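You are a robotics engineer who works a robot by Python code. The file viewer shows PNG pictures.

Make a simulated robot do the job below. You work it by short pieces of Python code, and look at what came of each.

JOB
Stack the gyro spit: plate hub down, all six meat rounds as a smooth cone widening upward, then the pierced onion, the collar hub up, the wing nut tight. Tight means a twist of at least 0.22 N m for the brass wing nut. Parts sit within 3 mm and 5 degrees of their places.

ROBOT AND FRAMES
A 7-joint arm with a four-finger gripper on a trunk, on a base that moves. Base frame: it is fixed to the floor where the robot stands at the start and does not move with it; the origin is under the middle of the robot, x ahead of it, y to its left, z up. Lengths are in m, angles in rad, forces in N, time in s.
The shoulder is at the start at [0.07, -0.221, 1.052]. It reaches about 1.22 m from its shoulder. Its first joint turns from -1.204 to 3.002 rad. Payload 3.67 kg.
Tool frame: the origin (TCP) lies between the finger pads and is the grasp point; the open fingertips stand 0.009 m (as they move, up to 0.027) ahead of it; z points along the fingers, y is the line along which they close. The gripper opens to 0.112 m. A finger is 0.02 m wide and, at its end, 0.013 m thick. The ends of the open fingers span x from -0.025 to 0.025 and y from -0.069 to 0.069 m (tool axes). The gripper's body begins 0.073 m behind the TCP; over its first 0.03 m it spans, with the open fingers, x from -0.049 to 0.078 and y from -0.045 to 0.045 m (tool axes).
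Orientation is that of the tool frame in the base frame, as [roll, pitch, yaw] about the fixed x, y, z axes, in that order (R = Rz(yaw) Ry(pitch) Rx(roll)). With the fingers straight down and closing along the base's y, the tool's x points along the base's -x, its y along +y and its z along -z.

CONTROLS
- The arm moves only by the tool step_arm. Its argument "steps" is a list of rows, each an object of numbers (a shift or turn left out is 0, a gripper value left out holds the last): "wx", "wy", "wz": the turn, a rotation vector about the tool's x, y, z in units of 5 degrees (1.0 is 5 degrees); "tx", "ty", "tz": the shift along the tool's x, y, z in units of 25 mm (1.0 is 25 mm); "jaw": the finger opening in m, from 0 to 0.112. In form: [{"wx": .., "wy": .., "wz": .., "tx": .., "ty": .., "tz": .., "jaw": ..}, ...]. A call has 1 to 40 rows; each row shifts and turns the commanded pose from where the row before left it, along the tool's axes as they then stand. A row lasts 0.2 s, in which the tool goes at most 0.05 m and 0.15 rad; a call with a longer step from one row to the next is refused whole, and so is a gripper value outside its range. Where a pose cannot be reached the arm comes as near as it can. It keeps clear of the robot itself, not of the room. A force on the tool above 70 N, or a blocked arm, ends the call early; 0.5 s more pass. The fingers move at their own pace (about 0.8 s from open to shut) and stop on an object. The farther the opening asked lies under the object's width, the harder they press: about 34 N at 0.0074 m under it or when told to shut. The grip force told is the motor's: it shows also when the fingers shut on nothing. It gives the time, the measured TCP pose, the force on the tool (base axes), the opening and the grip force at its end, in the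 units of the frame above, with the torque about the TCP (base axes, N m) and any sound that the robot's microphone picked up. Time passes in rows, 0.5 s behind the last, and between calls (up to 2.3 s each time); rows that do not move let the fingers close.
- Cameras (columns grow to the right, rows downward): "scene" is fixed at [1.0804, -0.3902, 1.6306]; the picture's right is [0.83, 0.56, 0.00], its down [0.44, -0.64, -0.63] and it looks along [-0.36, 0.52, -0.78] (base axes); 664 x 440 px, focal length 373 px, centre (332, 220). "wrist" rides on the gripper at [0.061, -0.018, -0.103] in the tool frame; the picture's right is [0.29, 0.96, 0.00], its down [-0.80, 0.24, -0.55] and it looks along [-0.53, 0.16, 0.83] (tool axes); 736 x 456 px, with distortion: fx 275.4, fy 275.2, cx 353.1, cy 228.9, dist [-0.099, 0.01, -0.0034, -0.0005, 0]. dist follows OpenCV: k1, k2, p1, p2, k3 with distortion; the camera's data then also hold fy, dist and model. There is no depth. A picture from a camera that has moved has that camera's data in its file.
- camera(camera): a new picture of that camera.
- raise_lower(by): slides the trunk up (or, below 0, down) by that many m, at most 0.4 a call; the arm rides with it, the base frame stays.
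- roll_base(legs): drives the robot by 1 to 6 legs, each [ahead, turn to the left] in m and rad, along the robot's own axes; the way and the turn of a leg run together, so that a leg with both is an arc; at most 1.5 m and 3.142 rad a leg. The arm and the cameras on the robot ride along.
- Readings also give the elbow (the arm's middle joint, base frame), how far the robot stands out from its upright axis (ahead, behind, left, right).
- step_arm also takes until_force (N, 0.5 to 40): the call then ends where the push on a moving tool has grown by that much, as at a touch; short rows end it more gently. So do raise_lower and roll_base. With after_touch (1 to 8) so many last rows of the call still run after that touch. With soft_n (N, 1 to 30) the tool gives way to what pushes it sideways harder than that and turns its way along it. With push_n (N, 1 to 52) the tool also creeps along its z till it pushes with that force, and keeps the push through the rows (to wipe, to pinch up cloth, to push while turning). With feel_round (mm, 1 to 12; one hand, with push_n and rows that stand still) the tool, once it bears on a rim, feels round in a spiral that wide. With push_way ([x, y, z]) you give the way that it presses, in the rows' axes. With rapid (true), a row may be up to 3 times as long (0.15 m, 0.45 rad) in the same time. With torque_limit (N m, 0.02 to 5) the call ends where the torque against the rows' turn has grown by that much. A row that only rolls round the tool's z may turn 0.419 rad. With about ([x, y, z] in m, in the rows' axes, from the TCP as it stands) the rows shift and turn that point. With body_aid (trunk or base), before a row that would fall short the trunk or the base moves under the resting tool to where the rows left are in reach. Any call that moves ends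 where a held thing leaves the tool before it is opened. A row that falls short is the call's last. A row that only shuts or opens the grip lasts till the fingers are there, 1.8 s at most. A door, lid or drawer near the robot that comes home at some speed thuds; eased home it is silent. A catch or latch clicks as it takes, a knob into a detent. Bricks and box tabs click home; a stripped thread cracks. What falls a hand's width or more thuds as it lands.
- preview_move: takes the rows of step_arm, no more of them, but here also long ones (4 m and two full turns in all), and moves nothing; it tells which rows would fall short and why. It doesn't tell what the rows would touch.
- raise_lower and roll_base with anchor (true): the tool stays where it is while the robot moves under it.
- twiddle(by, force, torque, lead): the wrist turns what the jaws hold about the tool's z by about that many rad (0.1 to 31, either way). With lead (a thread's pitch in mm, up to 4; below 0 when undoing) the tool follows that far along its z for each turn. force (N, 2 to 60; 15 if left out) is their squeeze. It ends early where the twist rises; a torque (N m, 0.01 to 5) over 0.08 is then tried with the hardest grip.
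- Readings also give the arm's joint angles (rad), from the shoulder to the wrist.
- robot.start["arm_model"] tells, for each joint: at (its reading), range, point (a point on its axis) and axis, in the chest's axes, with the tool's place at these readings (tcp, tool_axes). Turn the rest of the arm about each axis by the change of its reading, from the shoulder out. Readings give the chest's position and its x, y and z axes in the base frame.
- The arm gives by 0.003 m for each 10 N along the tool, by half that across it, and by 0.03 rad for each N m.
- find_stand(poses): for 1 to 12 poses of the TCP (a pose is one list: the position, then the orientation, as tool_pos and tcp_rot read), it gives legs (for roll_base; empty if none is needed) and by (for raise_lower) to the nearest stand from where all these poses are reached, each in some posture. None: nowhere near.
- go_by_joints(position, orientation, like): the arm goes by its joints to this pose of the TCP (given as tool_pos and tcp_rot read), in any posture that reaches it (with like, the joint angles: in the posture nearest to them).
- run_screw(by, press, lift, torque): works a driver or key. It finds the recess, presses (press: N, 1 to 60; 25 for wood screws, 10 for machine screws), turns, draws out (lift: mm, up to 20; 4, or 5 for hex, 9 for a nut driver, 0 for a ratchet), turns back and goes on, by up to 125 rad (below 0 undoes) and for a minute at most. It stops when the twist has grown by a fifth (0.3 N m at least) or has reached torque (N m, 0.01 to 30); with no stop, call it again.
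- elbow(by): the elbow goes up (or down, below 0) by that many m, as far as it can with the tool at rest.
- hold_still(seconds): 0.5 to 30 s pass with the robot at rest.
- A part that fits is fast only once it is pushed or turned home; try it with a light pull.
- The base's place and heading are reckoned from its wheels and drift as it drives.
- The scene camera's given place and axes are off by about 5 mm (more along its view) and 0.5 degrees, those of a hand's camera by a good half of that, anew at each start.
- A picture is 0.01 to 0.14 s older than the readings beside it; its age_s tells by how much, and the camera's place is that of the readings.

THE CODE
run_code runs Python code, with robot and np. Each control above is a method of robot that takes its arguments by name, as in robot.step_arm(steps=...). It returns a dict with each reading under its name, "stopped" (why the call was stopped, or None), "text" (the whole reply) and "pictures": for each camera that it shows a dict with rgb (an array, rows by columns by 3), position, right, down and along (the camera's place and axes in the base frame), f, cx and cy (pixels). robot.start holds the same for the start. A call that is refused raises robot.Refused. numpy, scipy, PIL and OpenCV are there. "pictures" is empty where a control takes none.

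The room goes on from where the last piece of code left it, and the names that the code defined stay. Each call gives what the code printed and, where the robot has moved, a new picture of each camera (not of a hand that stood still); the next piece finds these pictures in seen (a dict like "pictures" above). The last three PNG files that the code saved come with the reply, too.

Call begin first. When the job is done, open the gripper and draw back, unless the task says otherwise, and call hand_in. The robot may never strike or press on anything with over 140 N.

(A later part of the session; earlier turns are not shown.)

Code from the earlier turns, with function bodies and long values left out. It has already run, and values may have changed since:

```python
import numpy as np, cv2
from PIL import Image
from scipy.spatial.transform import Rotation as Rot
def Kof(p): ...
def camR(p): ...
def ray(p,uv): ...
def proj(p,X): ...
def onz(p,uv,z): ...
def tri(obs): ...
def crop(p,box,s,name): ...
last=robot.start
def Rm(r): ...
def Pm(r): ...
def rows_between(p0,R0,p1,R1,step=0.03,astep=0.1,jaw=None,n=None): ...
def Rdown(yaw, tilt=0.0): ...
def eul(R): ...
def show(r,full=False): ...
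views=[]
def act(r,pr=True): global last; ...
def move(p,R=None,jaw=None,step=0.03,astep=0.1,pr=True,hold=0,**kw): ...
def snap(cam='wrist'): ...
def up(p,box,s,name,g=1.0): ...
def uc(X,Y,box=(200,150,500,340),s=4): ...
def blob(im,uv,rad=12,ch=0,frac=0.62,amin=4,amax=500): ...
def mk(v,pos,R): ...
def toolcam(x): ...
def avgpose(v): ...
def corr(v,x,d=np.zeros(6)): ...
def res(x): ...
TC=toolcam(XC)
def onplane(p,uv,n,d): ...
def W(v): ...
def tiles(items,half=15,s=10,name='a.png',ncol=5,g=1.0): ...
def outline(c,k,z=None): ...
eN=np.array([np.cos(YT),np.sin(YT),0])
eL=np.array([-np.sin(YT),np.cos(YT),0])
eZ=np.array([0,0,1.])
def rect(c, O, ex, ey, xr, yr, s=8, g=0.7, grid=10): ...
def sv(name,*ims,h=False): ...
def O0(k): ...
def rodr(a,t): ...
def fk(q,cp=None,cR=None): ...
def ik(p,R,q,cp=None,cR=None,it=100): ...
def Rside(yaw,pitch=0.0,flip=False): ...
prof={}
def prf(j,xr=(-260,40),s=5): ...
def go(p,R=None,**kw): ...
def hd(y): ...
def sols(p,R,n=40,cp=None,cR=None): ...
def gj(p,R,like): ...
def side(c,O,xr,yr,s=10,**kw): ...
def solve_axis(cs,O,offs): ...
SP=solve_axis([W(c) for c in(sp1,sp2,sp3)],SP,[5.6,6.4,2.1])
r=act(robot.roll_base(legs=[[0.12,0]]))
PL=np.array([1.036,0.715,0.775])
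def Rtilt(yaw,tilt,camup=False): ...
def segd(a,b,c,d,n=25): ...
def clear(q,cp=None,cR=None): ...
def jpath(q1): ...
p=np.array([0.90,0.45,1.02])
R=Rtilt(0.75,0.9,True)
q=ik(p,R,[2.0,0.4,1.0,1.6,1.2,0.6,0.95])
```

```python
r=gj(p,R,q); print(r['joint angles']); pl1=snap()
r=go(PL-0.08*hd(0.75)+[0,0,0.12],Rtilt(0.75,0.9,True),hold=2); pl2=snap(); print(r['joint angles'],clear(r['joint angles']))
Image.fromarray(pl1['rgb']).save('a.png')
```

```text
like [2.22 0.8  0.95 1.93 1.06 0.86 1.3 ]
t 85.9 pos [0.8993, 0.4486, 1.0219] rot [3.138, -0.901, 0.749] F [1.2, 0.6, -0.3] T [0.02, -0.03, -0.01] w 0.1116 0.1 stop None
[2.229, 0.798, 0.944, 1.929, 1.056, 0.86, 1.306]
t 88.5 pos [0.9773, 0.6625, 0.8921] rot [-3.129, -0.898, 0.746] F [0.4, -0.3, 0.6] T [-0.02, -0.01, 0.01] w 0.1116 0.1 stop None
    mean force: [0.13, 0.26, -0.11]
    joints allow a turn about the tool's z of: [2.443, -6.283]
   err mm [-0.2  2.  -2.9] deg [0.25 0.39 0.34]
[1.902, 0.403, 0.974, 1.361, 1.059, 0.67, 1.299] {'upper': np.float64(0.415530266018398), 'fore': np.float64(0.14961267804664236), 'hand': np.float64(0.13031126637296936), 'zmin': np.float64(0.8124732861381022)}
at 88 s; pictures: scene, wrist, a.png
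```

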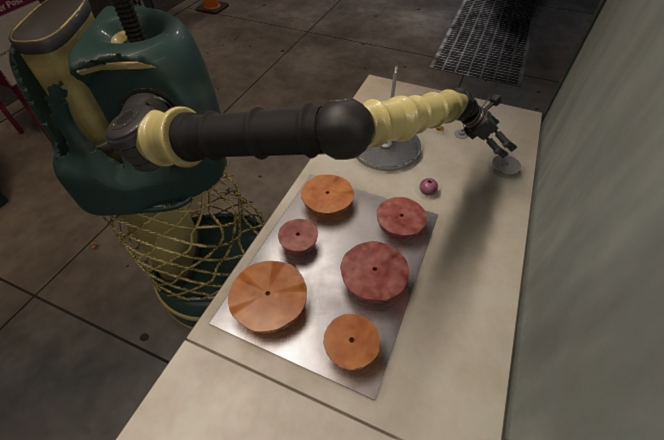

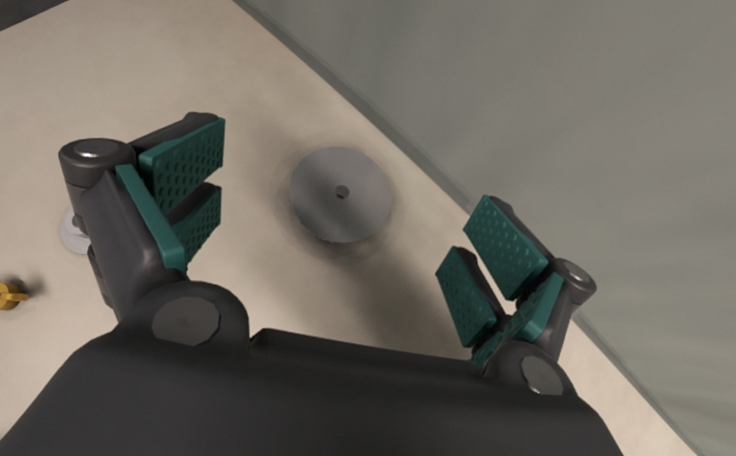

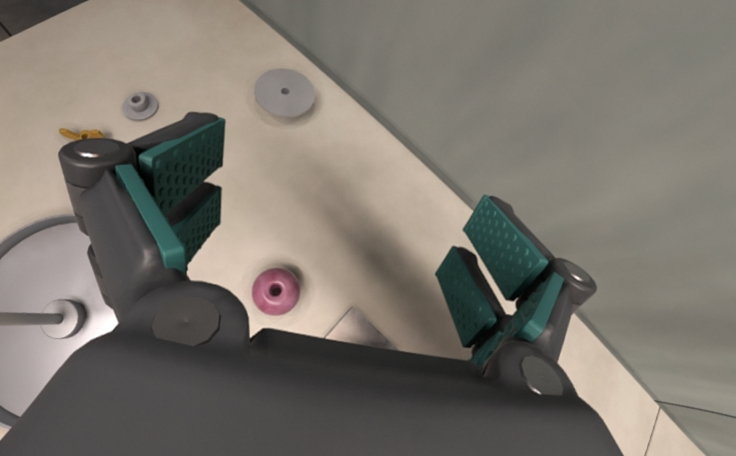

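```python
c1,c2=W(pl1),W(pl2)
b1=blob(c1['rgb'],np.array([284.5,91]),rad=8,frac=0.88);b2=blob(c2['rgb'],np.array([342,191]),rad=12,frac=0.85);print(b1,b2)
PL,e=tri([(c1,b1[0]),(c2,b2[0])]);print(PL,e)
sv('a.png',rect(c1,PL,-eL,eN,(-60,60),(-60,60),s=6),rect(c2,PL,-eL,eN,(-60,60),(-60,60),s=6),h=True)
its=[(W(v),proj(W(v),PL)) for v in views if (PL-v['position'])@v['along']>0 and v['position'][2]<1.0]
its=[(c,uv) for c,uv in its if 0<uv[0]<736 and 0<uv[1]<340]
tiles(its,half=25,s=6,name='b.png')
```

```text
(array([284.6459,  90.7708]), np.float64(49.3125)) (array([341.1875, 192.5737]), np.float64(128.8125))
[1.0285 0.7036 0.7802] [array([-0.6,  0.3]), array([ 1.1, -0.6])]
at 88 s; pictures: a.png, b.png
```

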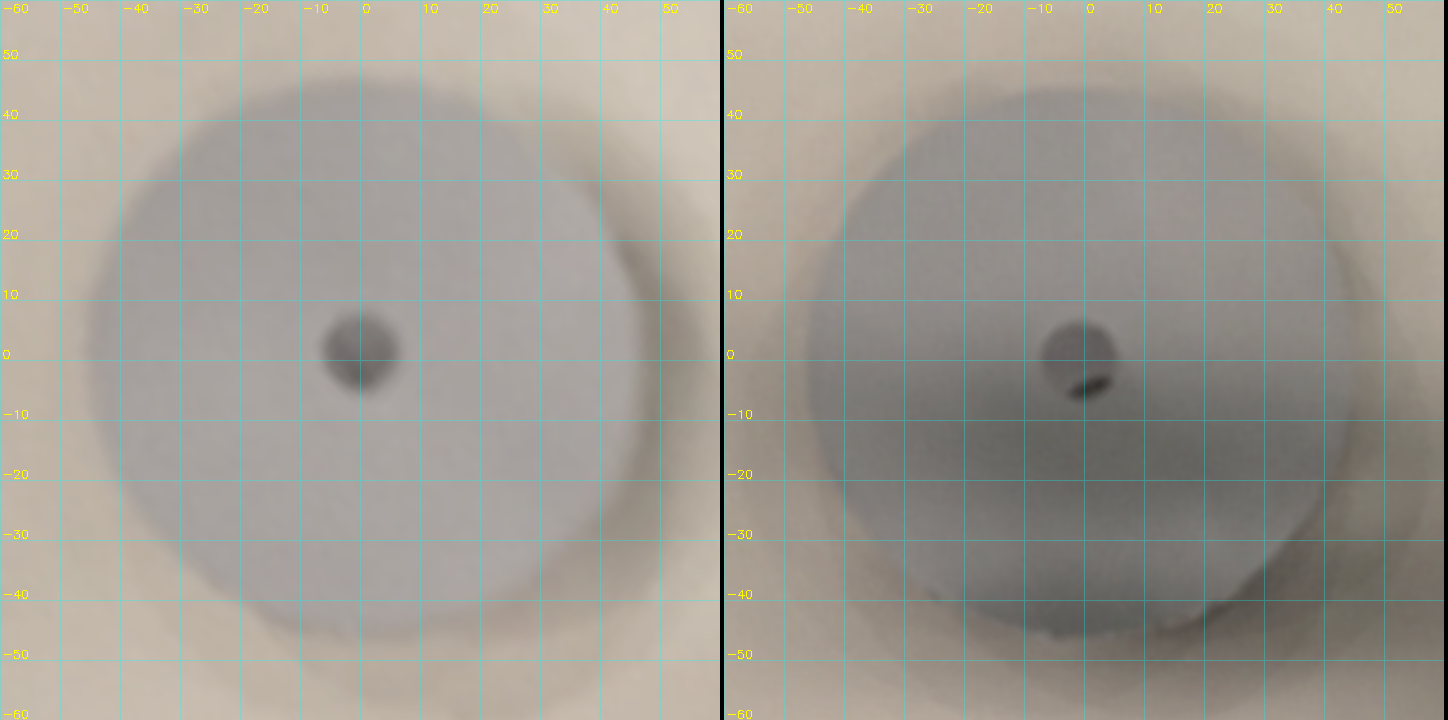

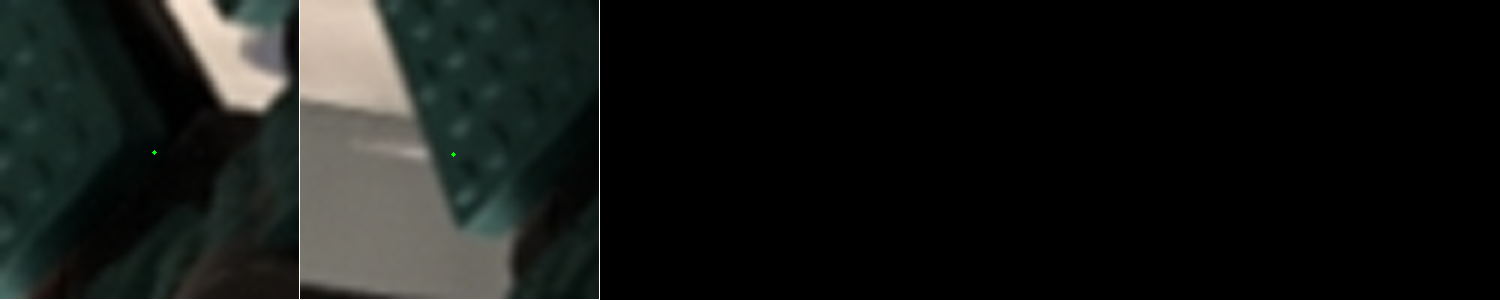

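```python
p=PL-0.11*hd(0.75)+[0,0,0.11]
r=go(p,Rside(0.75,np.pi/2-0.9,flip=True) if (Rm(last)@Rot.from_rotvec([0,0,-np.pi/2]).as_matrix())[1,0]>0 else Rside(0.75,np.pi/2-0.9),astep=0.14)
r=go(p,Rtilt(0.75,0.7),astep=0.14)
p[2]=0.815
r=go(p,Rtilt(0.75,0.7),hold=2); pl3=snap(); c3=W(pl3); print(r['joint angles'],c3['position'])
sv('a.png',side(c3,PL,(-60,60),(745,800),s=10))
```

```text
t 91.3 pos [0.9485, 0.6289, 0.8913] rot [2.242, 0.004, 2.32] F [0.2, 0.6, 0.2] T [-0.02, -0.01, -0.04] w 0.1116 0.1 stop None
    joints allow a turn about the tool's z of: [4.014, -4.363]
   err mm [0.5 0.2 1.1] deg [-0.18 -0.14 -0.05]
t 94.1 pos [0.9474, 0.6279, 0.8902] rot [3.142, 0.703, -2.397] F [-0.5, 0.1, 0.8] T [-0.01, 0.02, -0.02] w 0.1116 0.0 stop None
    joints allow a turn about the tool's z of: [0.175, -4.014]
   err mm [-0.6 -0.8 -0. ] deg [ 0.1  -0.14 -0.32]
t 95.4 pos [0.9469, 0.629, 0.8152] rot [-3.139, 0.698, -2.388] F [0.4, 0.2, 0.4] T [0.0, -0.01, -0.01] w 0.1116 0.0 stop None
    mean force: [-0.06, 0.68, -0.43]
    joints allow a turn about the tool's z of: [1.396, -4.189]
   err mm [-1.1  0.3  0.2] deg [-0.16  0.01  0.11]
[2.171, -0.23, -0.054, 1.405, 0.97, -0.103, -0.801] [0.8787 0.5419 0.8519]
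at 95 s; pictures: scene, wrist, a.png
```

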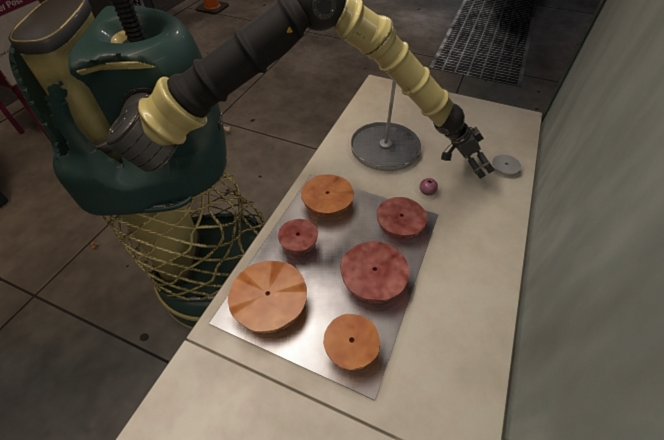

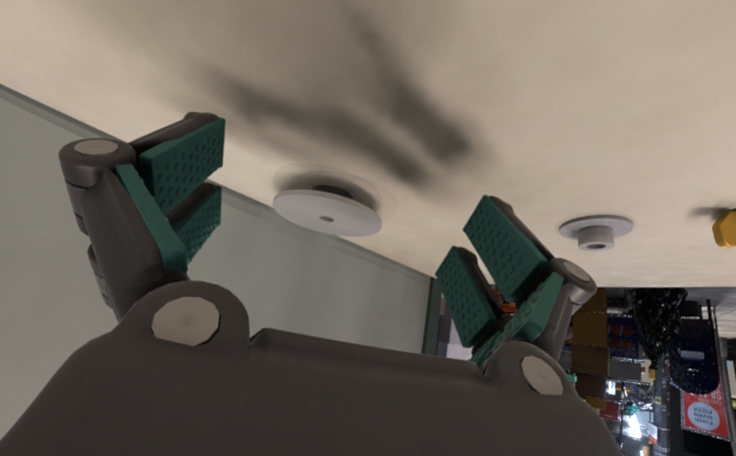

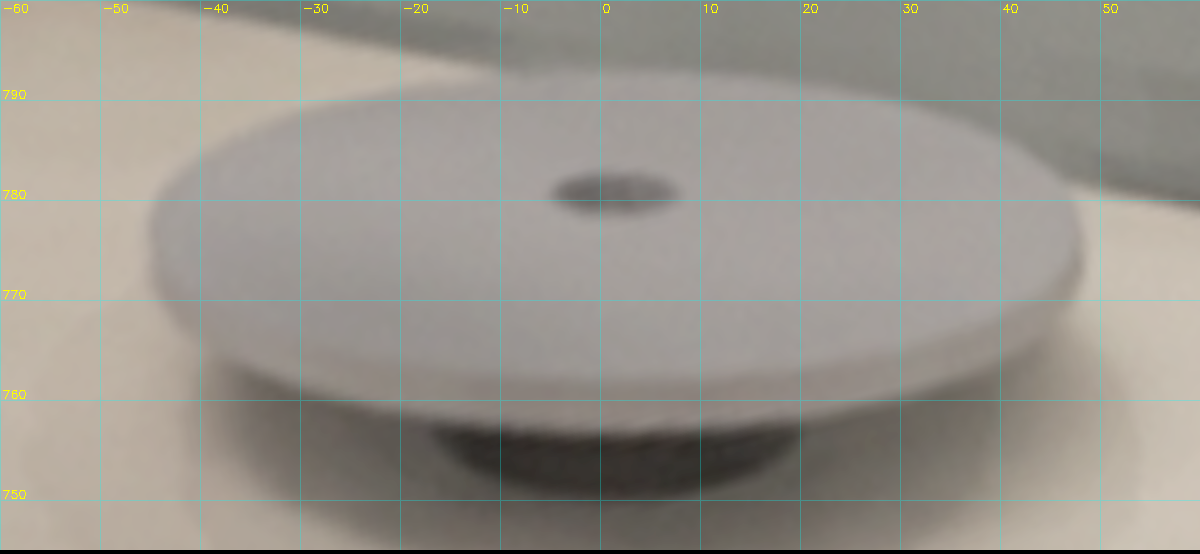

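```python
b3=blob(c3['rgb'],np.array([326,218]),rad=12,frac=0.85)
PL,e=tri([(c1,b1[0]),(c2,b2[0]+[0.3,-0.5]),(c3,b3[0])]);print(PL,e)
# tip z against opening
for j in prof:
    pass
r=go([0.93,0.58,0.95],Rtilt(0.75,0.8))
TP=np.radians(56); RP=Rtilt(0.75,TP,True)
p=np.array([0.94,0.60,0.95]); q=ik(p,RP,[1.902, 0.403, 0.974, 1.361, 1.059, 0.67, 1.299]); print(r['joint angles'],q); jpath(q)
r=gj(p,RP,q)
off=np.array([-0.015,0,0.009])
pg=PL-[0,0,0.002]-RP@off; print(pg)
r=go(pg+[0,0,0.045],RP,hold=2); r=go(pg+[0,0,0.045],RP,hold=2); pl4=snap(); c4=W(pl4)
sv('a.png',rect(c4,PL,-RP[:,1]*-1,hd(0.75),(-70,70),(-60,60),s=6))
```

```text
[1.0289 0.7034 0.7805] [array([-0.3,  0.2]), array([ 1.5, -0.2]), array([1. , 0.1])]
t 97.0 pos [0.9315, 0.5816, 0.9524] rot [3.142, 0.8, -2.389] F [-0.5, 0.6, -0.1] T [0.03, 0.01, 0.03] w 0.1116 0.2 stop None
    joints allow a turn about the tool's z of: [5.76, -4.363]
   err mm [1.5 1.6 2.4] deg [-0.01 -0.01  0.13]
[2.419, -0.117, 0.049, 1.6, 0.897, -0.021, -0.836] [2.023  0.53   0.9591 1.6226 0.8827 0.753  1.4769]
{'upper': np.float64(0.408), 'fore': np.float64(0.09), 'hand': np.float64(0.07), 'zmin': np.float64(0.816)}
like [2.02 0.53 0.96 1.62 0.88 0.75 1.48]
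t 100.9 pos [0.9406, 0.6005, 0.9496] rot [3.14, -0.975, 0.751] F [-0.4, 0.0, 0.4] T [0.03, 0.02, 0.02] w 0.1116 0.1 stop None
[1.0296 0.704  0.796 ]
t 103.0 pos [1.0311, 0.7039, 0.8422] rot [3.141, -0.979, 0.749] F [0.4, -0.7, 0.1] T [-0.03, 0.0, 0.04] w 0.1116 0.2 stop None
    mean force: [0.72, 0.51, -0.29]
    joints allow a turn about the tool's z of: [2.443, -6.283]
   err mm [ 1.5 -0.1  1.2] deg [ 0.05 -0.08 -0.09]
t 103.6 pos [1.0295, 0.7035, 0.8403] rot [3.14, -0.979, 0.751] F [0.3, 1.1, -0.2] T [0.01, 0.02, 0.01] w 0.1116 0.0 stop None
    mean force: [-0.36, -0.05, 0.2]
    joints allow a turn about the tool's z of: [2.443, -6.283]
   err mm [-0.1 -0.5 -0.7] deg [ 0.03 -0.1  -0.02]
at 104 s; pictures: scene, wrist, a.png
```

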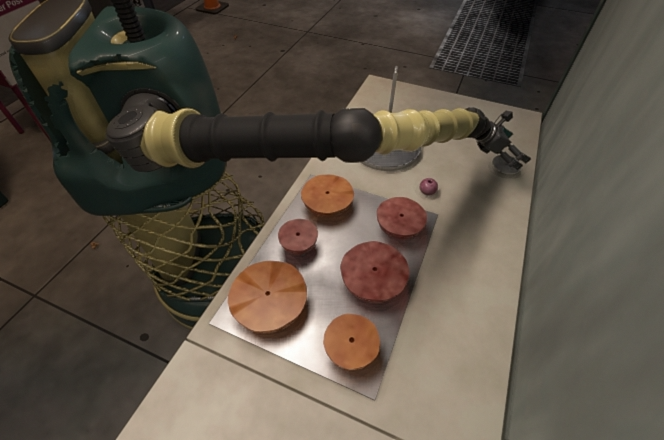

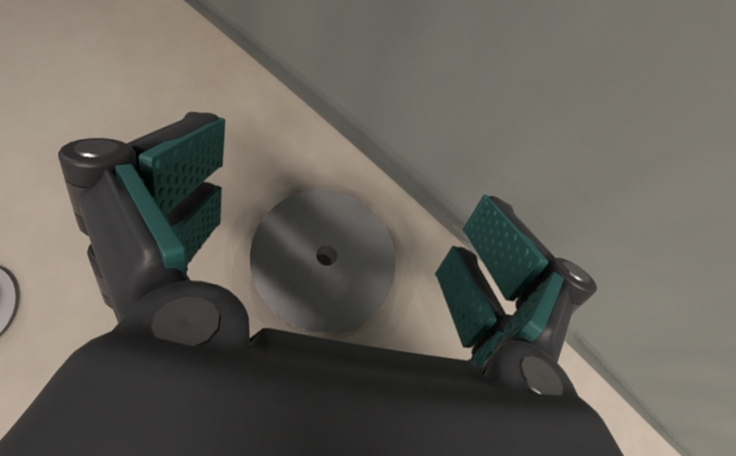

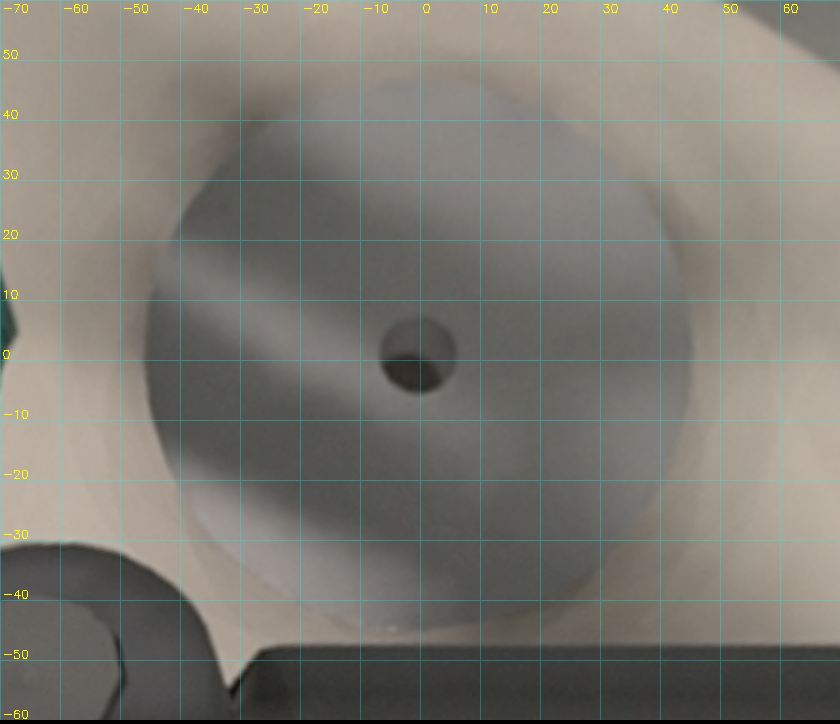

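```python
def jaw(j,n=1,pr=True): return act(robot.step_arm(steps=[{'jaw':float(j)}]*n),pr)
def still(t=0.6,pr=True):
    r=robot.hold_still(seconds=t); act(r,False); 
    if pr: print('still F',r['force'],'T',r['torque'],'pos',r['tool_pos'],'w',r['width'])
    return r
r0=still(1.0); print(r0['text'])
pg+=0.001*hd(0.75)
r=move(pg,RP,step=0.005,until_force=4,hold=2)
r=jaw(0.098); pl5=snap()
sv('a.png',rect(W(pl5),PL,RP[:,1],hd(0.75),(-70,70),(-60,60),s=6))
```

```text
still F [0.2, -0.1, -0.5] T [-0.01, 0.05, 0.02] pos [1.0295, 0.7035, 0.8403] w 0.1116
time_s: 104.6
tool_pos: [1.0295, 0.7035, 0.8403]
tcp_rot: [3.141, -0.979, 0.751]
force: [0.2, -0.1, -0.5]
mean force: [-0.28, 0.04, 0.22]
torque: [-0.01, 0.05, 0.02]
width: 0.1116
grasp_force: 0.1
joint angles: [1.791, 0.309, 0.941, 1.141, 0.949, 0.55, 1.365]
elbow: [0.7571, 0.1498, 1.135]
trunk travel left (down, up): [-0.495, 0.345]
robot x, y, heading: [0.0981, 0.0752, 0.669]
stands out: [1.15, 0.28, 0.3, 0.451]
chest position: [0.0957, 0.0743, 1.0455]
chest axes: [[0.7858, 0.6185, -0.0003], [-0.6185, 0.7858, 0.0003], [0.0004, -0.0001, 1.0]]
t 107.0 pos [1.0286, 0.7045, 0.796] rot [3.141, -0.979, 0.751] F [0.1, 0.9, -0.6] T [-0.03, 0.0, 0.03] w 0.1116 0.1 stop None
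    mean force: [-0.1, 0.69, 0.34]
    joints allow a turn about the tool's z of: [2.443, -6.283]
   err mm [-1.7 -0.2  0. ] deg [ 0.05 -0.08  0.03]
t 107.6 pos [1.029, 0.7045, 0.7955] rot [3.141, -0.979, 0.749] F [-0.4, -0.5, -0.7] T [0.0, 0.0, -0.04] w 0.0978 0.1 stop None
    mean force: [-0.27, -0.23, 0.14]
    joints allow a turn about the tool's z of: [2.443, -6.283]
at 108 s; pictures: scene, wrist, a.png
```

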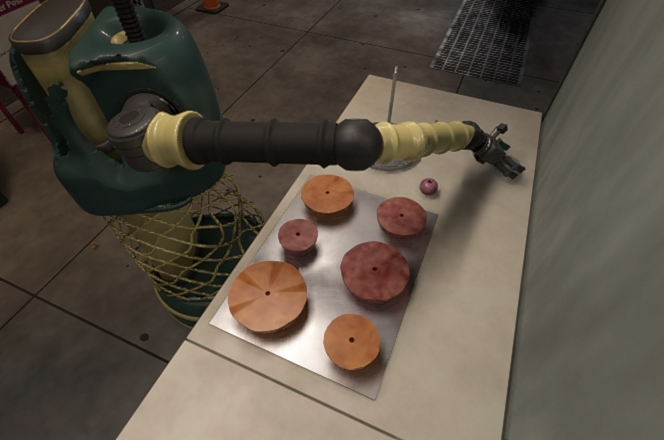

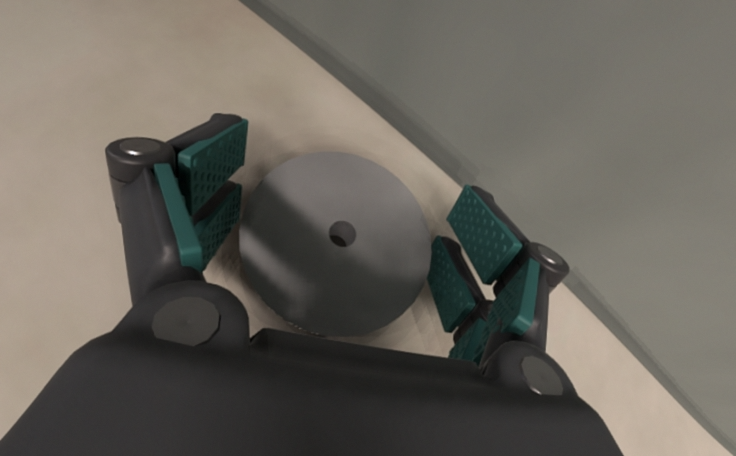

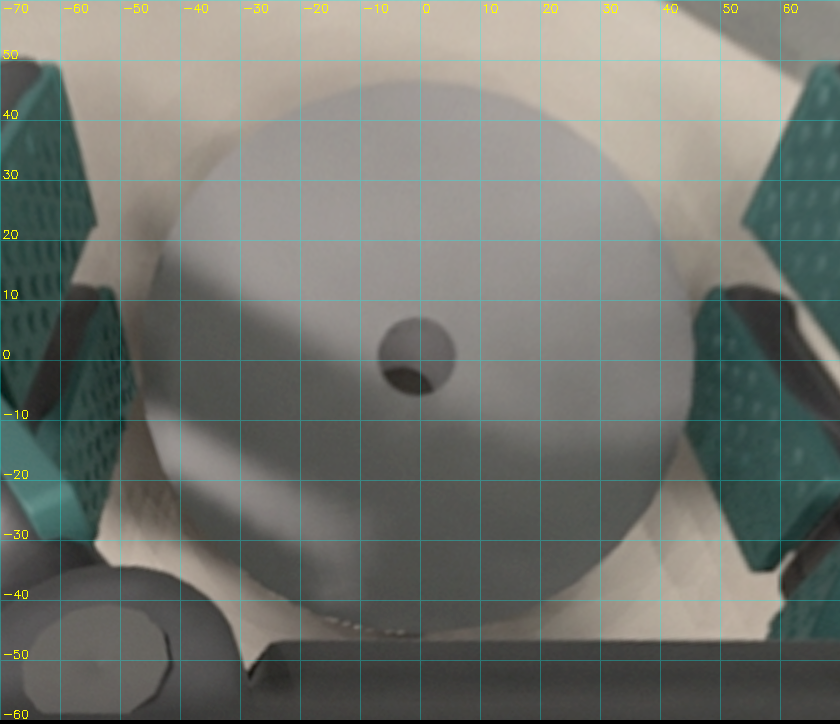

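```python
print(onplane(TC,(247.5,121),[0,1,0],-0.0489),onplane(TC,(467,184.5),[0,1,0],0.0489))
c=W(pl5); print('plate centre in tool',TC['position']+camR(TC)@(camR(c).T@(onz(c,(342.5,233.5),0.7805)-[0,0,0.002]-c['position'])))
r=move(pg+0.002*hd(0.75)-[0,0,0.0005],RP,step=0.005,until_force=4,hold=1)
r=jaw(0.075,2); still(1.0); pl6=snap()
```

```text
[ 0.0243 -0.0489  0.0151] [0.025  0.0489 0.0143]
plate centre in tool [-0.0145  0.0012  0.0092]
t 108.2 pos [1.0324, 0.7053, 0.7939] rot [3.141, -0.979, 0.751] F [0.1, -0.2, -1.1] T [0.01, 0.01, -0.01] w 0.0978 0.1 stop None
    joints allow a turn about the tool's z of: [2.443, -6.283]
   err mm [ 0.6 -0.8 -1.6] deg [ 0.05 -0.08  0.03]
t 109.0 pos [1.0324, 0.7075, 0.7954] rot [3.141, -0.979, 0.751] F [0.4, -0.5, 0.0] T [-0.02, -0.07, 0.0] w 0.0912 33.6 stop None
    mean force: [-0.16, -0.11, 0.2]
    joints allow a turn about the tool's z of: [2.443, -6.283]
still F [-0.9, 0.1, -0.3] T [-0.03, 0.0, 0.01] pos [1.0324, 0.7075, 0.7954] w 0.0912
at 110 s; pictures: scene, wrist
```

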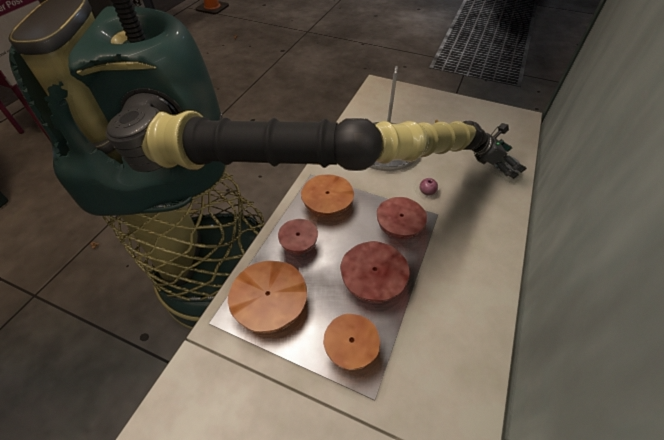

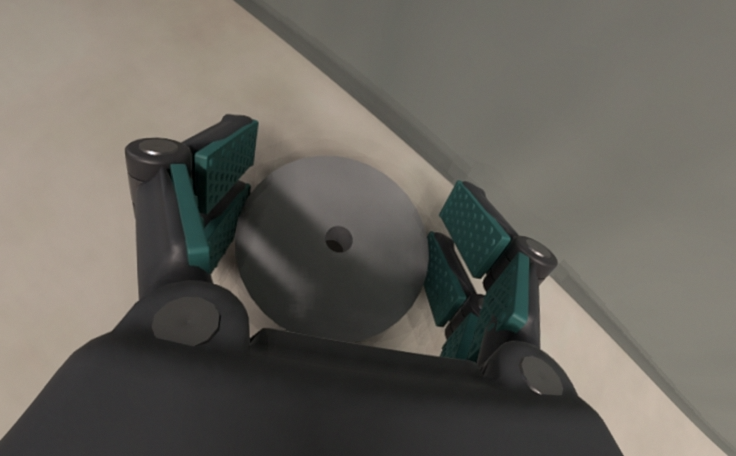

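```python
r=move(Pm(last)+[0,0,0.04],RP,step=0.006); r=still(1.0); print(r.get('mean force'))
r=go([1.0,0.66,1.14],RP,step=0.025)
r=go(SP+[0,0,1.15]-0.06*hd(0.75),RP,step=0.025,hold=3); print(r['joint angles'],r['elbow']); pl7=snap()
```

```text
t 111.8 pos [1.031, 0.7059, 0.8339] rot [-3.14, -0.971, 0.748] F [-0.7, 0.0, -3.4] T [-0.02, 0.01, -0.01] w 0.0912 34.5 stop None
    joints allow a turn about the tool's z of: [2.443, -6.283]
   err mm [-1.4 -1.6 -1.5] deg [-0.21  0.3  -0.04]
still F [-0.4, -0.1, -3.2] T [0.03, 0.0, -0.01] pos [1.0312, 0.706, 0.8336] w 0.0912
[-0.11, -0.18, -3.15]
t 115.9 pos [1.0001, 0.66, 1.1404] rot [-3.137, -0.979, 0.75] F [0.4, -0.2, -2.9] T [0.01, 0.01, 0.03] w 0.0912 34.3 stop None
    joints allow a turn about the tool's z of: [2.094, -3.84]
   err mm [0.1 0.  0.4] deg [0.17 0.03 0.22]
t 120.0 pos [0.5984, 0.5246, 1.1531] rot [-3.139, -0.979, 0.75] F [0.2, -0.4, -3.2] T [0.04, -0.04, 0.02] w 0.0912 34.1 stop None
    mean force: [-0.6, -0.26, -3.53]
    joints allow a turn about the tool's z of: [1.396, -4.887]
   err mm [-0.8 -0.5  3.1] deg [ 0.12 -0.01  0.12]
[2.496, 0.443, 1.119, 2.155, 1.239, 1.14, 1.74] [0.6464, -0.0216, 1.4236]
at 120 s; pictures: scene, wrist
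```

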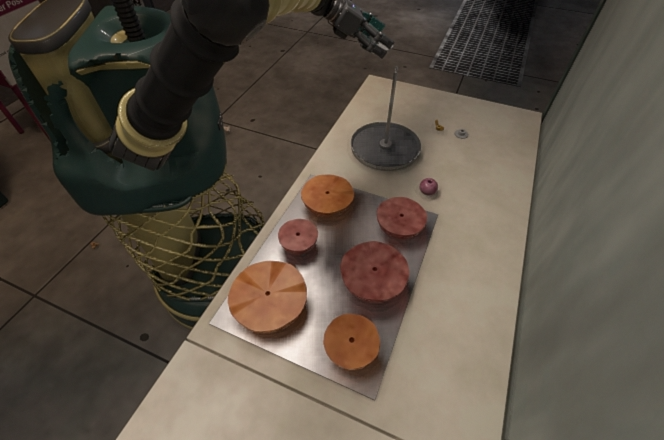

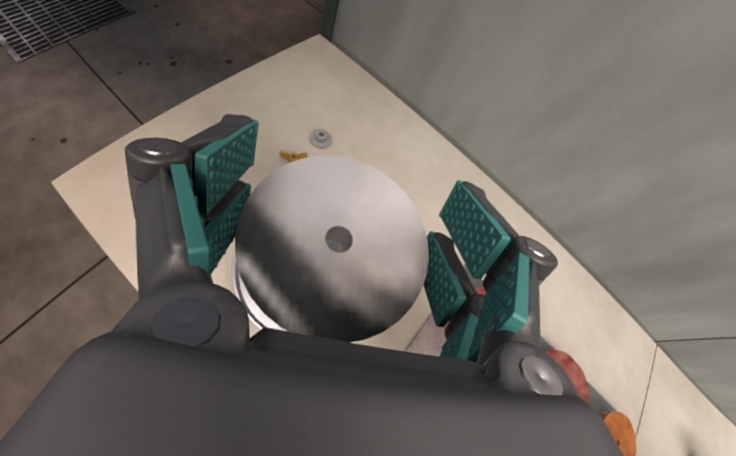

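```python
h=hd(0.75);l=hd(0.75+np.pi/2)
vs=[]
r=go(SP+[0,0,1.15]-0.09*h,RP)
for d in(-0.085*h+[0,0,1.075],-0.08*h+0.05*l+[0,0,1.06],-0.08*h-0.05*l+[0,0,1.06]):
    r=go(SP+d,RP,step=0.02,hold=3); vs.append(W(snap()))
sv('a.png',*[rect(c,SP+[0,0,1.065],-l,h,(-20,20),(-20,20),s=12) for c in vs],h=True)
sv('b.png',*[side(c,SP,(-20,20),(960,1090),s=6) for c in vs],h=True)
```

```text
t 120.7 pos [0.578, 0.5075, 1.1466] rot [3.133, -0.976, 0.755] F [-0.1, 0.8, -3.4] T [0.04, -0.04, -0.02] w 0.0912 33.7 stop None
    joints allow a turn about the tool's z of: [1.571, -4.887]
   err mm [ 0.7  2.9 -3.4] deg [-0.26 -0.13 -0.12]
t 122.2 pos [0.5792, 0.5076, 1.0762] rot [3.138, -0.976, 0.748] F [0.8, 0.9, -3.5] T [0.04, 0.03, -0.01] w 0.0912 33.7 stop None
    mean force: [-0.14, -0.09, -3.25]
    joints allow a turn about the tool's z of: [1.745, -5.411]
   err mm [-1.7 -0.4  1.2] deg [-0.14 -0.02 -0.29]
t 123.6 pos [0.5489, 0.5463, 1.0594] rot [-3.131, -0.975, 0.747] F [-0.2, 0.6, -3.3] T [-0.01, -0.03, 0.03] w 0.0912 34.4 stop None
    mean force: [0.02, 0.08, -3.42]
    joints allow a turn about the tool's z of: [1.571, -5.411]
   err mm [-1.6 -1.7 -0.6] deg [0.16 0.33 0.33]
t 125.6 pos [0.6221, 0.4754, 1.0613] rot [3.137, -0.986, 0.75] F [0.0, 0.1, -3.1] T [0.03, 0.01, -0.01] w 0.0912 34.1 stop None
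    mean force: [0.08, -0.07, -3.24]
    joints allow a turn about the tool's z of: [1.92, -5.585]
   err mm [3.4 0.5 1.3] deg [ 0.23 -0.46 -0.22]
at 126 s; pictures: scene, wrist, a.png, b.png
```

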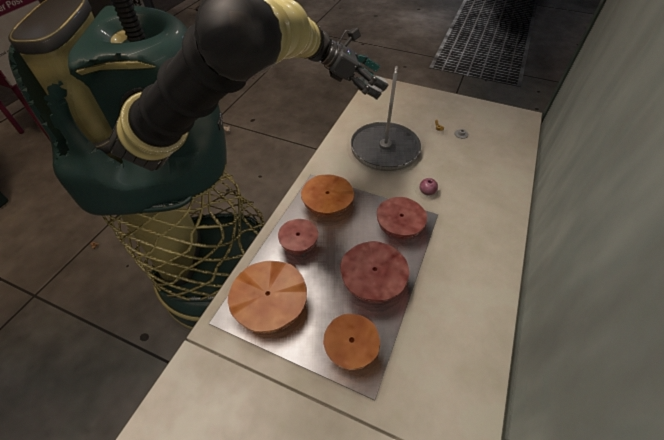

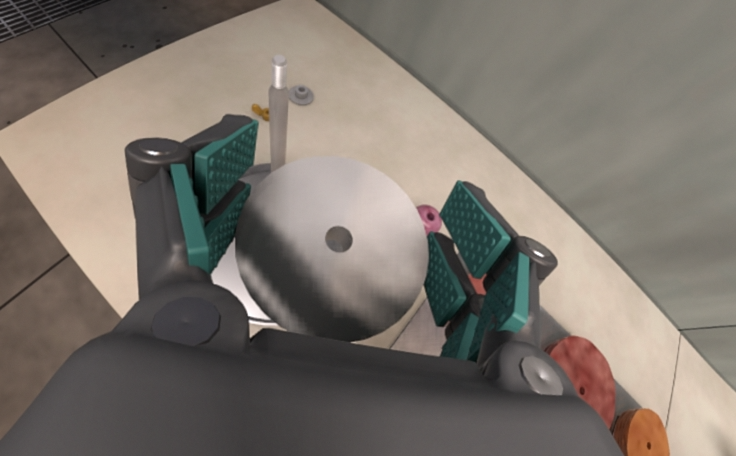

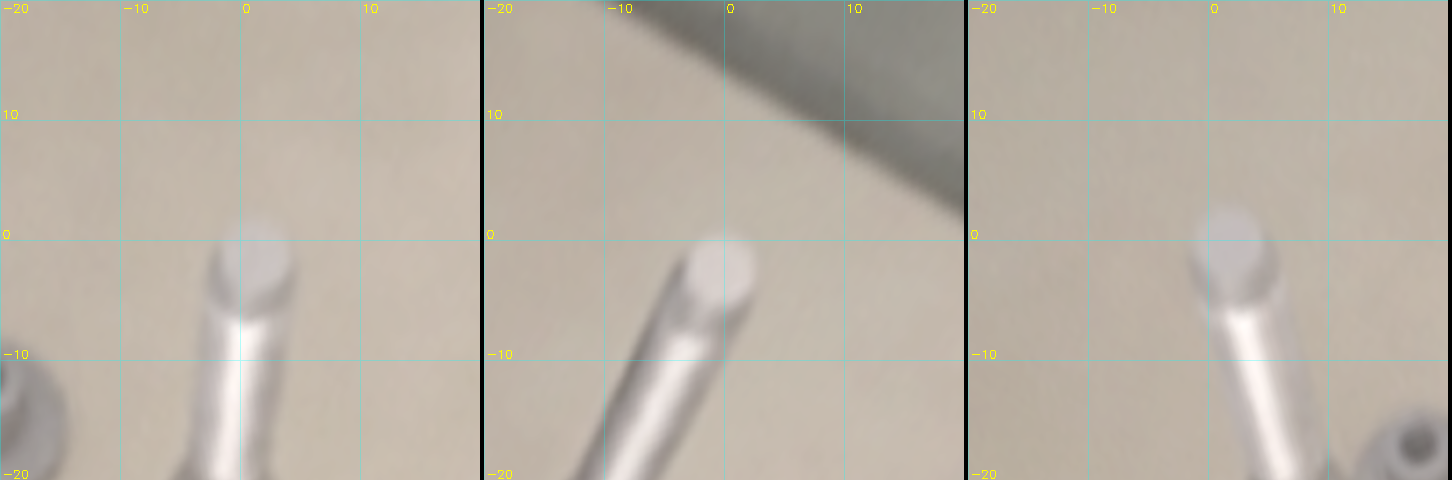

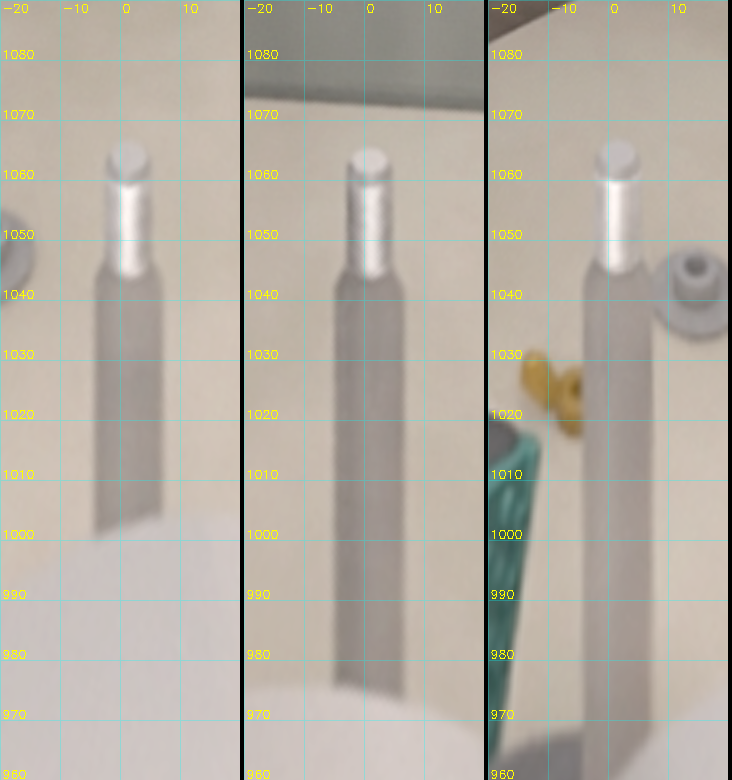

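```python
T0=SP+[0,0,1.065]
X,e=tri([(c,proj(c,T0-l*a/1000+h*b/1000)) for c,(a,b) in zip(vs,[(1.2,-1.4),(-0.3,-2.5),(1.5,-0.3)])]);print(X,e)
SP1=np.r_[X[:2],0]*0.5+0.5*(SP-l*0.001+h*-0.0012);print(SP1)
def totool(c,X): return TC['position']+camR(TC)@(camR(c).T@(X-c['position']))
c6=W(pl6); b=blob(vs[-1]['rgb'],np.array([339,239]),rad=22,frac=0.85,amax=900);print(b, blob(pl6['rgb'],np.array([339,239]),rad=22,frac=0.85,amax=900))
ht=totool(c6,onz(c6,b[0],0.7805)); up_t=camR(TC)@camR(c6).T@eZ; print(ht,up_t, RP.T@eZ)
sv('a.png',rect(mk(vs[-1],TC['position'],camR(TC)),ht,np.array([0,1.,0]),np.cross(up_t,[0,1.,0]),(-55,55),(-55,55),s=8))
hb=ht-0.0205*up_t
def tcp_for(X,off,R): return np.array(X)-R@off
r=go(SP+[0,0,1.125]-0.08*h,RP)
pa=tcp_for(SP1+[0,0,1.073],hb,RP);print(pa)
r=go(pa+[0,0,0.01],RP,step=0.015); r=move(pa,RP,step=0.005,hold=2); r=move(pa,RP,hold=2); pl8=snap()
```

```text
[0.6445 0.5655 1.0633] [array([-0.3, -0.3]), array([ 0.7, -1. ]), array([-0. ,  1.5])]
[0.6437 0.565  0.    ]
(array([338.3163, 239.0382]), np.float64(586.0)) None
[-0.0141 -0.0003  0.0048] [ 0.8306  0.0007 -0.5568] [ 0.829   0.     -0.5592]
t 126.7 pos [0.585, 0.511, 1.1237] rot [3.14, -0.975, 0.754] F [-0.6, -0.5, -2.3] T [-0.01, -0.01, -0.01] w 0.0912 33.5 stop None
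    joints allow a turn about the tool's z of: [1.745, -5.061]
   err mm [ 0.4 -0.4 -1.3] deg [-0.13  0.06  0.15]
[0.6469 0.5675 1.1079]
t 128.6 pos [0.6471, 0.567, 1.1181] rot [-3.141, -0.975, 0.744] F [0.5, 0.3, -3.0] T [-0.04, 0.01, -0.03] w 0.0912 33.9 stop None
    joints allow a turn about the tool's z of: [2.094, -5.236]
   err mm [ 0.2 -0.5  0.2] deg [-0.08  0.11 -0.32]
t 129.6 pos [0.6449, 0.5667, 1.1072] rot [-3.141, -0.972, 0.755] F [0.4, -0.4, -3.0] T [-0.01, -0.02, 0.0] w 0.0912 34.2 stop None
    mean force: [0.18, 0.31, -3.34]
    joints allow a turn about the tool's z of: [2.094, -4.363]
   err mm [-2.  -0.8 -0.7] deg [-0.2   0.24  0.31]
t 130.3 pos [0.6476, 0.5686, 1.109] rot [3.141, -0.983, 0.746] F [0.4, 0.4, -3.2] T [0.03, 0.01, -0.01] w 0.0912 33.6 stop None
    mean force: [0.6, -0.17, -4.21]
    joints allow a turn about the tool's z of: [2.094, -4.363]
   err mm [0.7 1.1 1.1] deg [ 0.2  -0.25 -0.26]
at 130 s; pictures: scene, wrist, a.png
```

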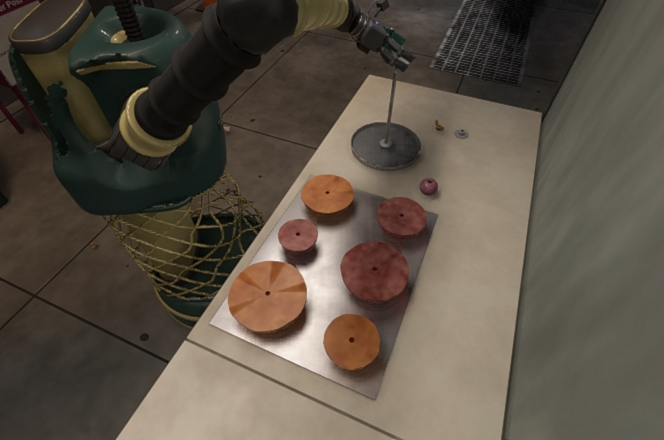

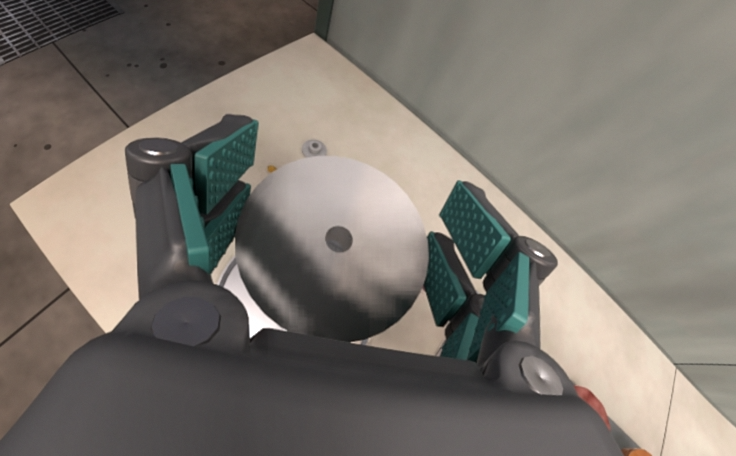

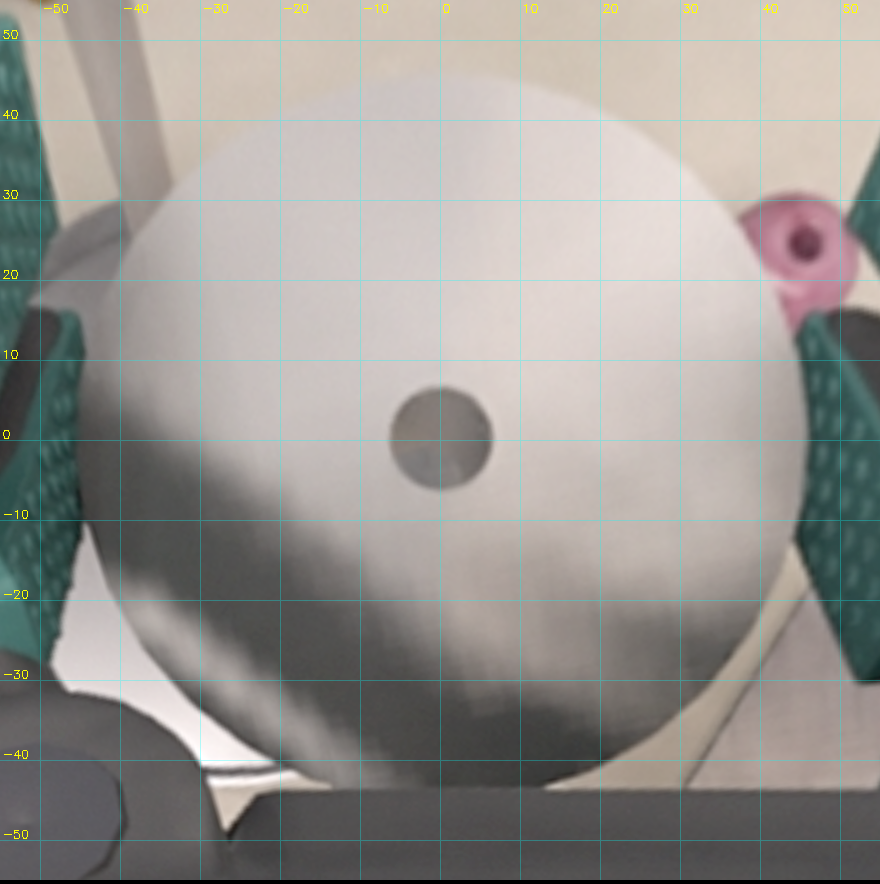

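```python
def rel(d,step=0.004,R=None,hold=0,pr=True,jaw=None,**kw):
    R=Rm(last) if R is None else R
    rows=rows_between(np.zeros(3),R,np.array(d,float),R,step,jaw=jaw)+[{'tx':0.0}]*hold
    while rows:
        r=robot.step_arm(steps=rows[:40],**kw); rows=rows[40:]
        act(r,pr and (not rows or bool(r['stopped'])))
        if r['stopped']: break
    return r
r=rel([-0.0003,-0.0005,-0.022],R=RP,step=0.002,until_force=4,hold=3); pl9=snap()
crop(pl9,(300,200,380,280),8,'a.png')
```

```text
t 133.5 pos [0.6476, 0.5678, 1.0888] rot [3.141, -0.983, 0.746] F [0.7, -0.3, -3.6] T [0.01, -0.03, 0.02] w 0.0912 34.0 stop None
    mean force: [0.07, 0.15, -3.35]
    joints allow a turn about the tool's z of: [2.094, -4.014]
at 134 s; pictures: scene, wrist, a.png
```

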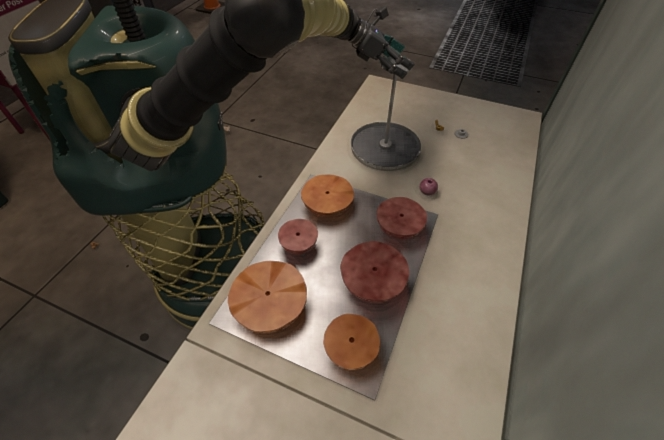

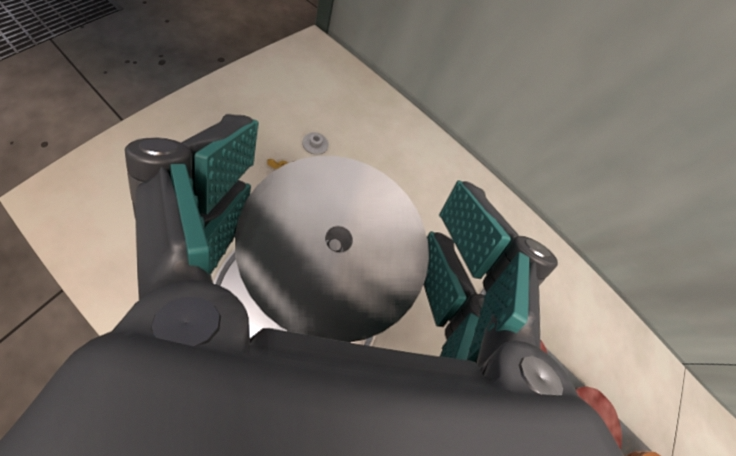

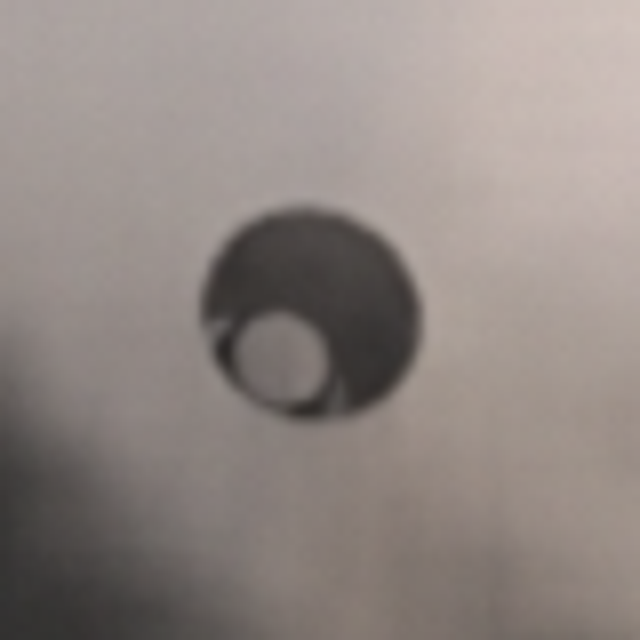

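```python
def mf(r): return np.array(r.get('mean force',r['force']),float)
def slide(zend,R,Wt,chunk=0.03,step=0.004,uf=8,gain=0.00012,F0=np.zeros(3),hold=4):
    while Pm(last)[2]-zend>0.0008:
        f=mf(last)-F0; d=np.clip(f[:2]*gain,-0.001,0.001)*(np.linalg.norm(f[:2])>0.8)
        dz=min(chunk,Pm(last)[2]-zend)
        if np.linalg.norm(d)>0: rel([d[0],d[1],0],R=R,pr=False)
        r=rel([0,0,-dz],R=R,step=step,until_force=uf,hold=hold,pr=False)
        print(r['tool_pos'],r['tcp_rot'],'F',mf(r),'T',r['torque'],r['width'],r['stopped'])
        if r['stopped'] or 'reach' in r['text']: show(r); return False
    return True
ok=slide(1.06,RP,3.3,chunk=0.01,step=0.002)
if ok: slide(0.99,RP,3.3,chunk=0.025)
```

```text
[0.648, 0.5682, 1.0772] [3.141, -0.983, 0.746] F [-0.06 -0.16 -3.03] T [0.04, -0.02, 0.01] 0.0912 None
[0.6469, 0.5679, 1.0663] [3.141, -0.983, 0.746] F [ 0.25 -0.04 -3.3 ] T [-0.02, 0.06, -0.02] 0.0912 None
[0.6476, 0.5688, 1.0612] [3.141, -0.983, 0.746] F [-0.18 -0.24 -3.27] T [0.01, -0.02, -0.01] 0.0912 None
[0.6457, 0.5691, 1.0599] [3.139, -0.983, 0.748] F [ 1.68 -0.24 -2.98] T [0.03, -0.02, -0.02] 0.0912 None
[0.6479, 0.5682, 1.0356] [3.141, -0.983, 0.746] F [ 0.17 -0.22 -3.63] T [0.0, 0.01, 0.01] 0.0912 None
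[0.6473, 0.5686, 1.0098] [3.141, -0.983, 0.746] F [ 0.57 -0.19 -2.95] T [-0.02, -0.04, 0.01] 0.0912 None
[0.6483, 0.5671, 0.9891] [3.141, -0.983, 0.746] F [ 0.32  0.2  -3.35] T [0.03, -0.04, 0.02] 0.0912 None
at 148 s; pictures: scene, wrist
```

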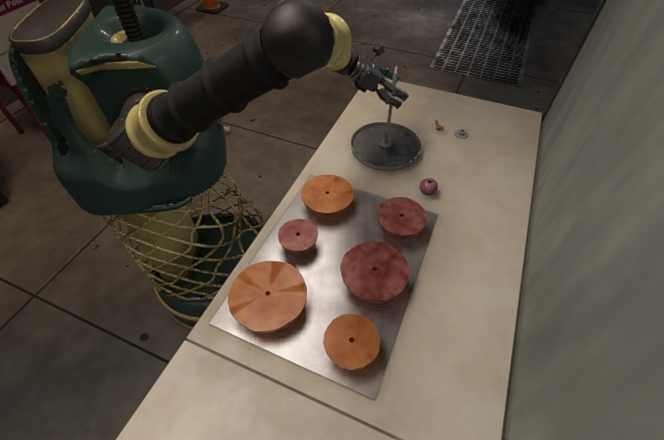

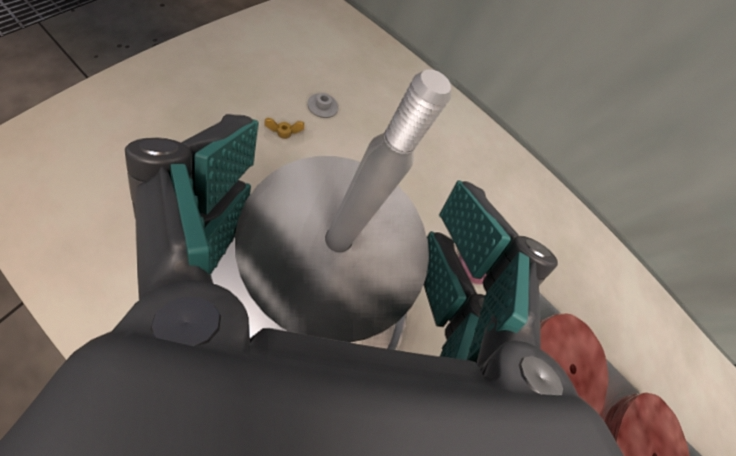

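```python
ok=slide(0.835,RP,3.3,chunk=0.04)
if ok: r=rel([0,0,-0.022],R=RP,step=0.001,until_force=4); still(1.0); print(mf(last))
```

```text
[0.6476, 0.5681, 0.9488] [3.141, -0.983, 0.746] F [-0.41 -0.02 -3.38] T [0.01, -0.01, 0.01] 0.0912 None
[0.6477, 0.5688, 0.9113] [3.141, -0.983, 0.746] F [-0.09  0.12 -3.53] T [-0.01, -0.03, 0.01] 0.0912 None
[0.6463, 0.5673, 0.8708] [3.141, -0.983, 0.746] F [-0.18 -0.14 -3.32] T [0.06, -0.01, -0.02] 0.0912 None
[0.6496, 0.5684, 0.8352] [3.141, -0.983, 0.746] F [-0.07  0.14 -3.38] T [-0.01, 0.01, -0.02] 0.0912 None
t 161.4 pos [0.6471, 0.5693, 0.8295] rot [3.141, -0.983, 0.746] F [0.3, -0.1, -2.9] T [-0.03, -0.04, -0.02] w 0.0912 34.0 stop stopped in row 7: the force on the tool changed by as much as was asked; the commanded pose now lies on the row's line, as far along as the tool got
    joints allow a turn about the tool's z of: [2.443, -1.92]
    stopped in row 7: the force on the tool changed by as much as was asked; the commanded pose now lies on the row's line, as far along as the tool got
still F [-0.6, -3.0, -3.3] T [-0.03, -0.02, 0.02] pos [0.6471, 0.5693, 0.8294] w 0.0912
[ 0.08 -2.02 -3.09]
at 162 s; pictures: scene, wrist
```

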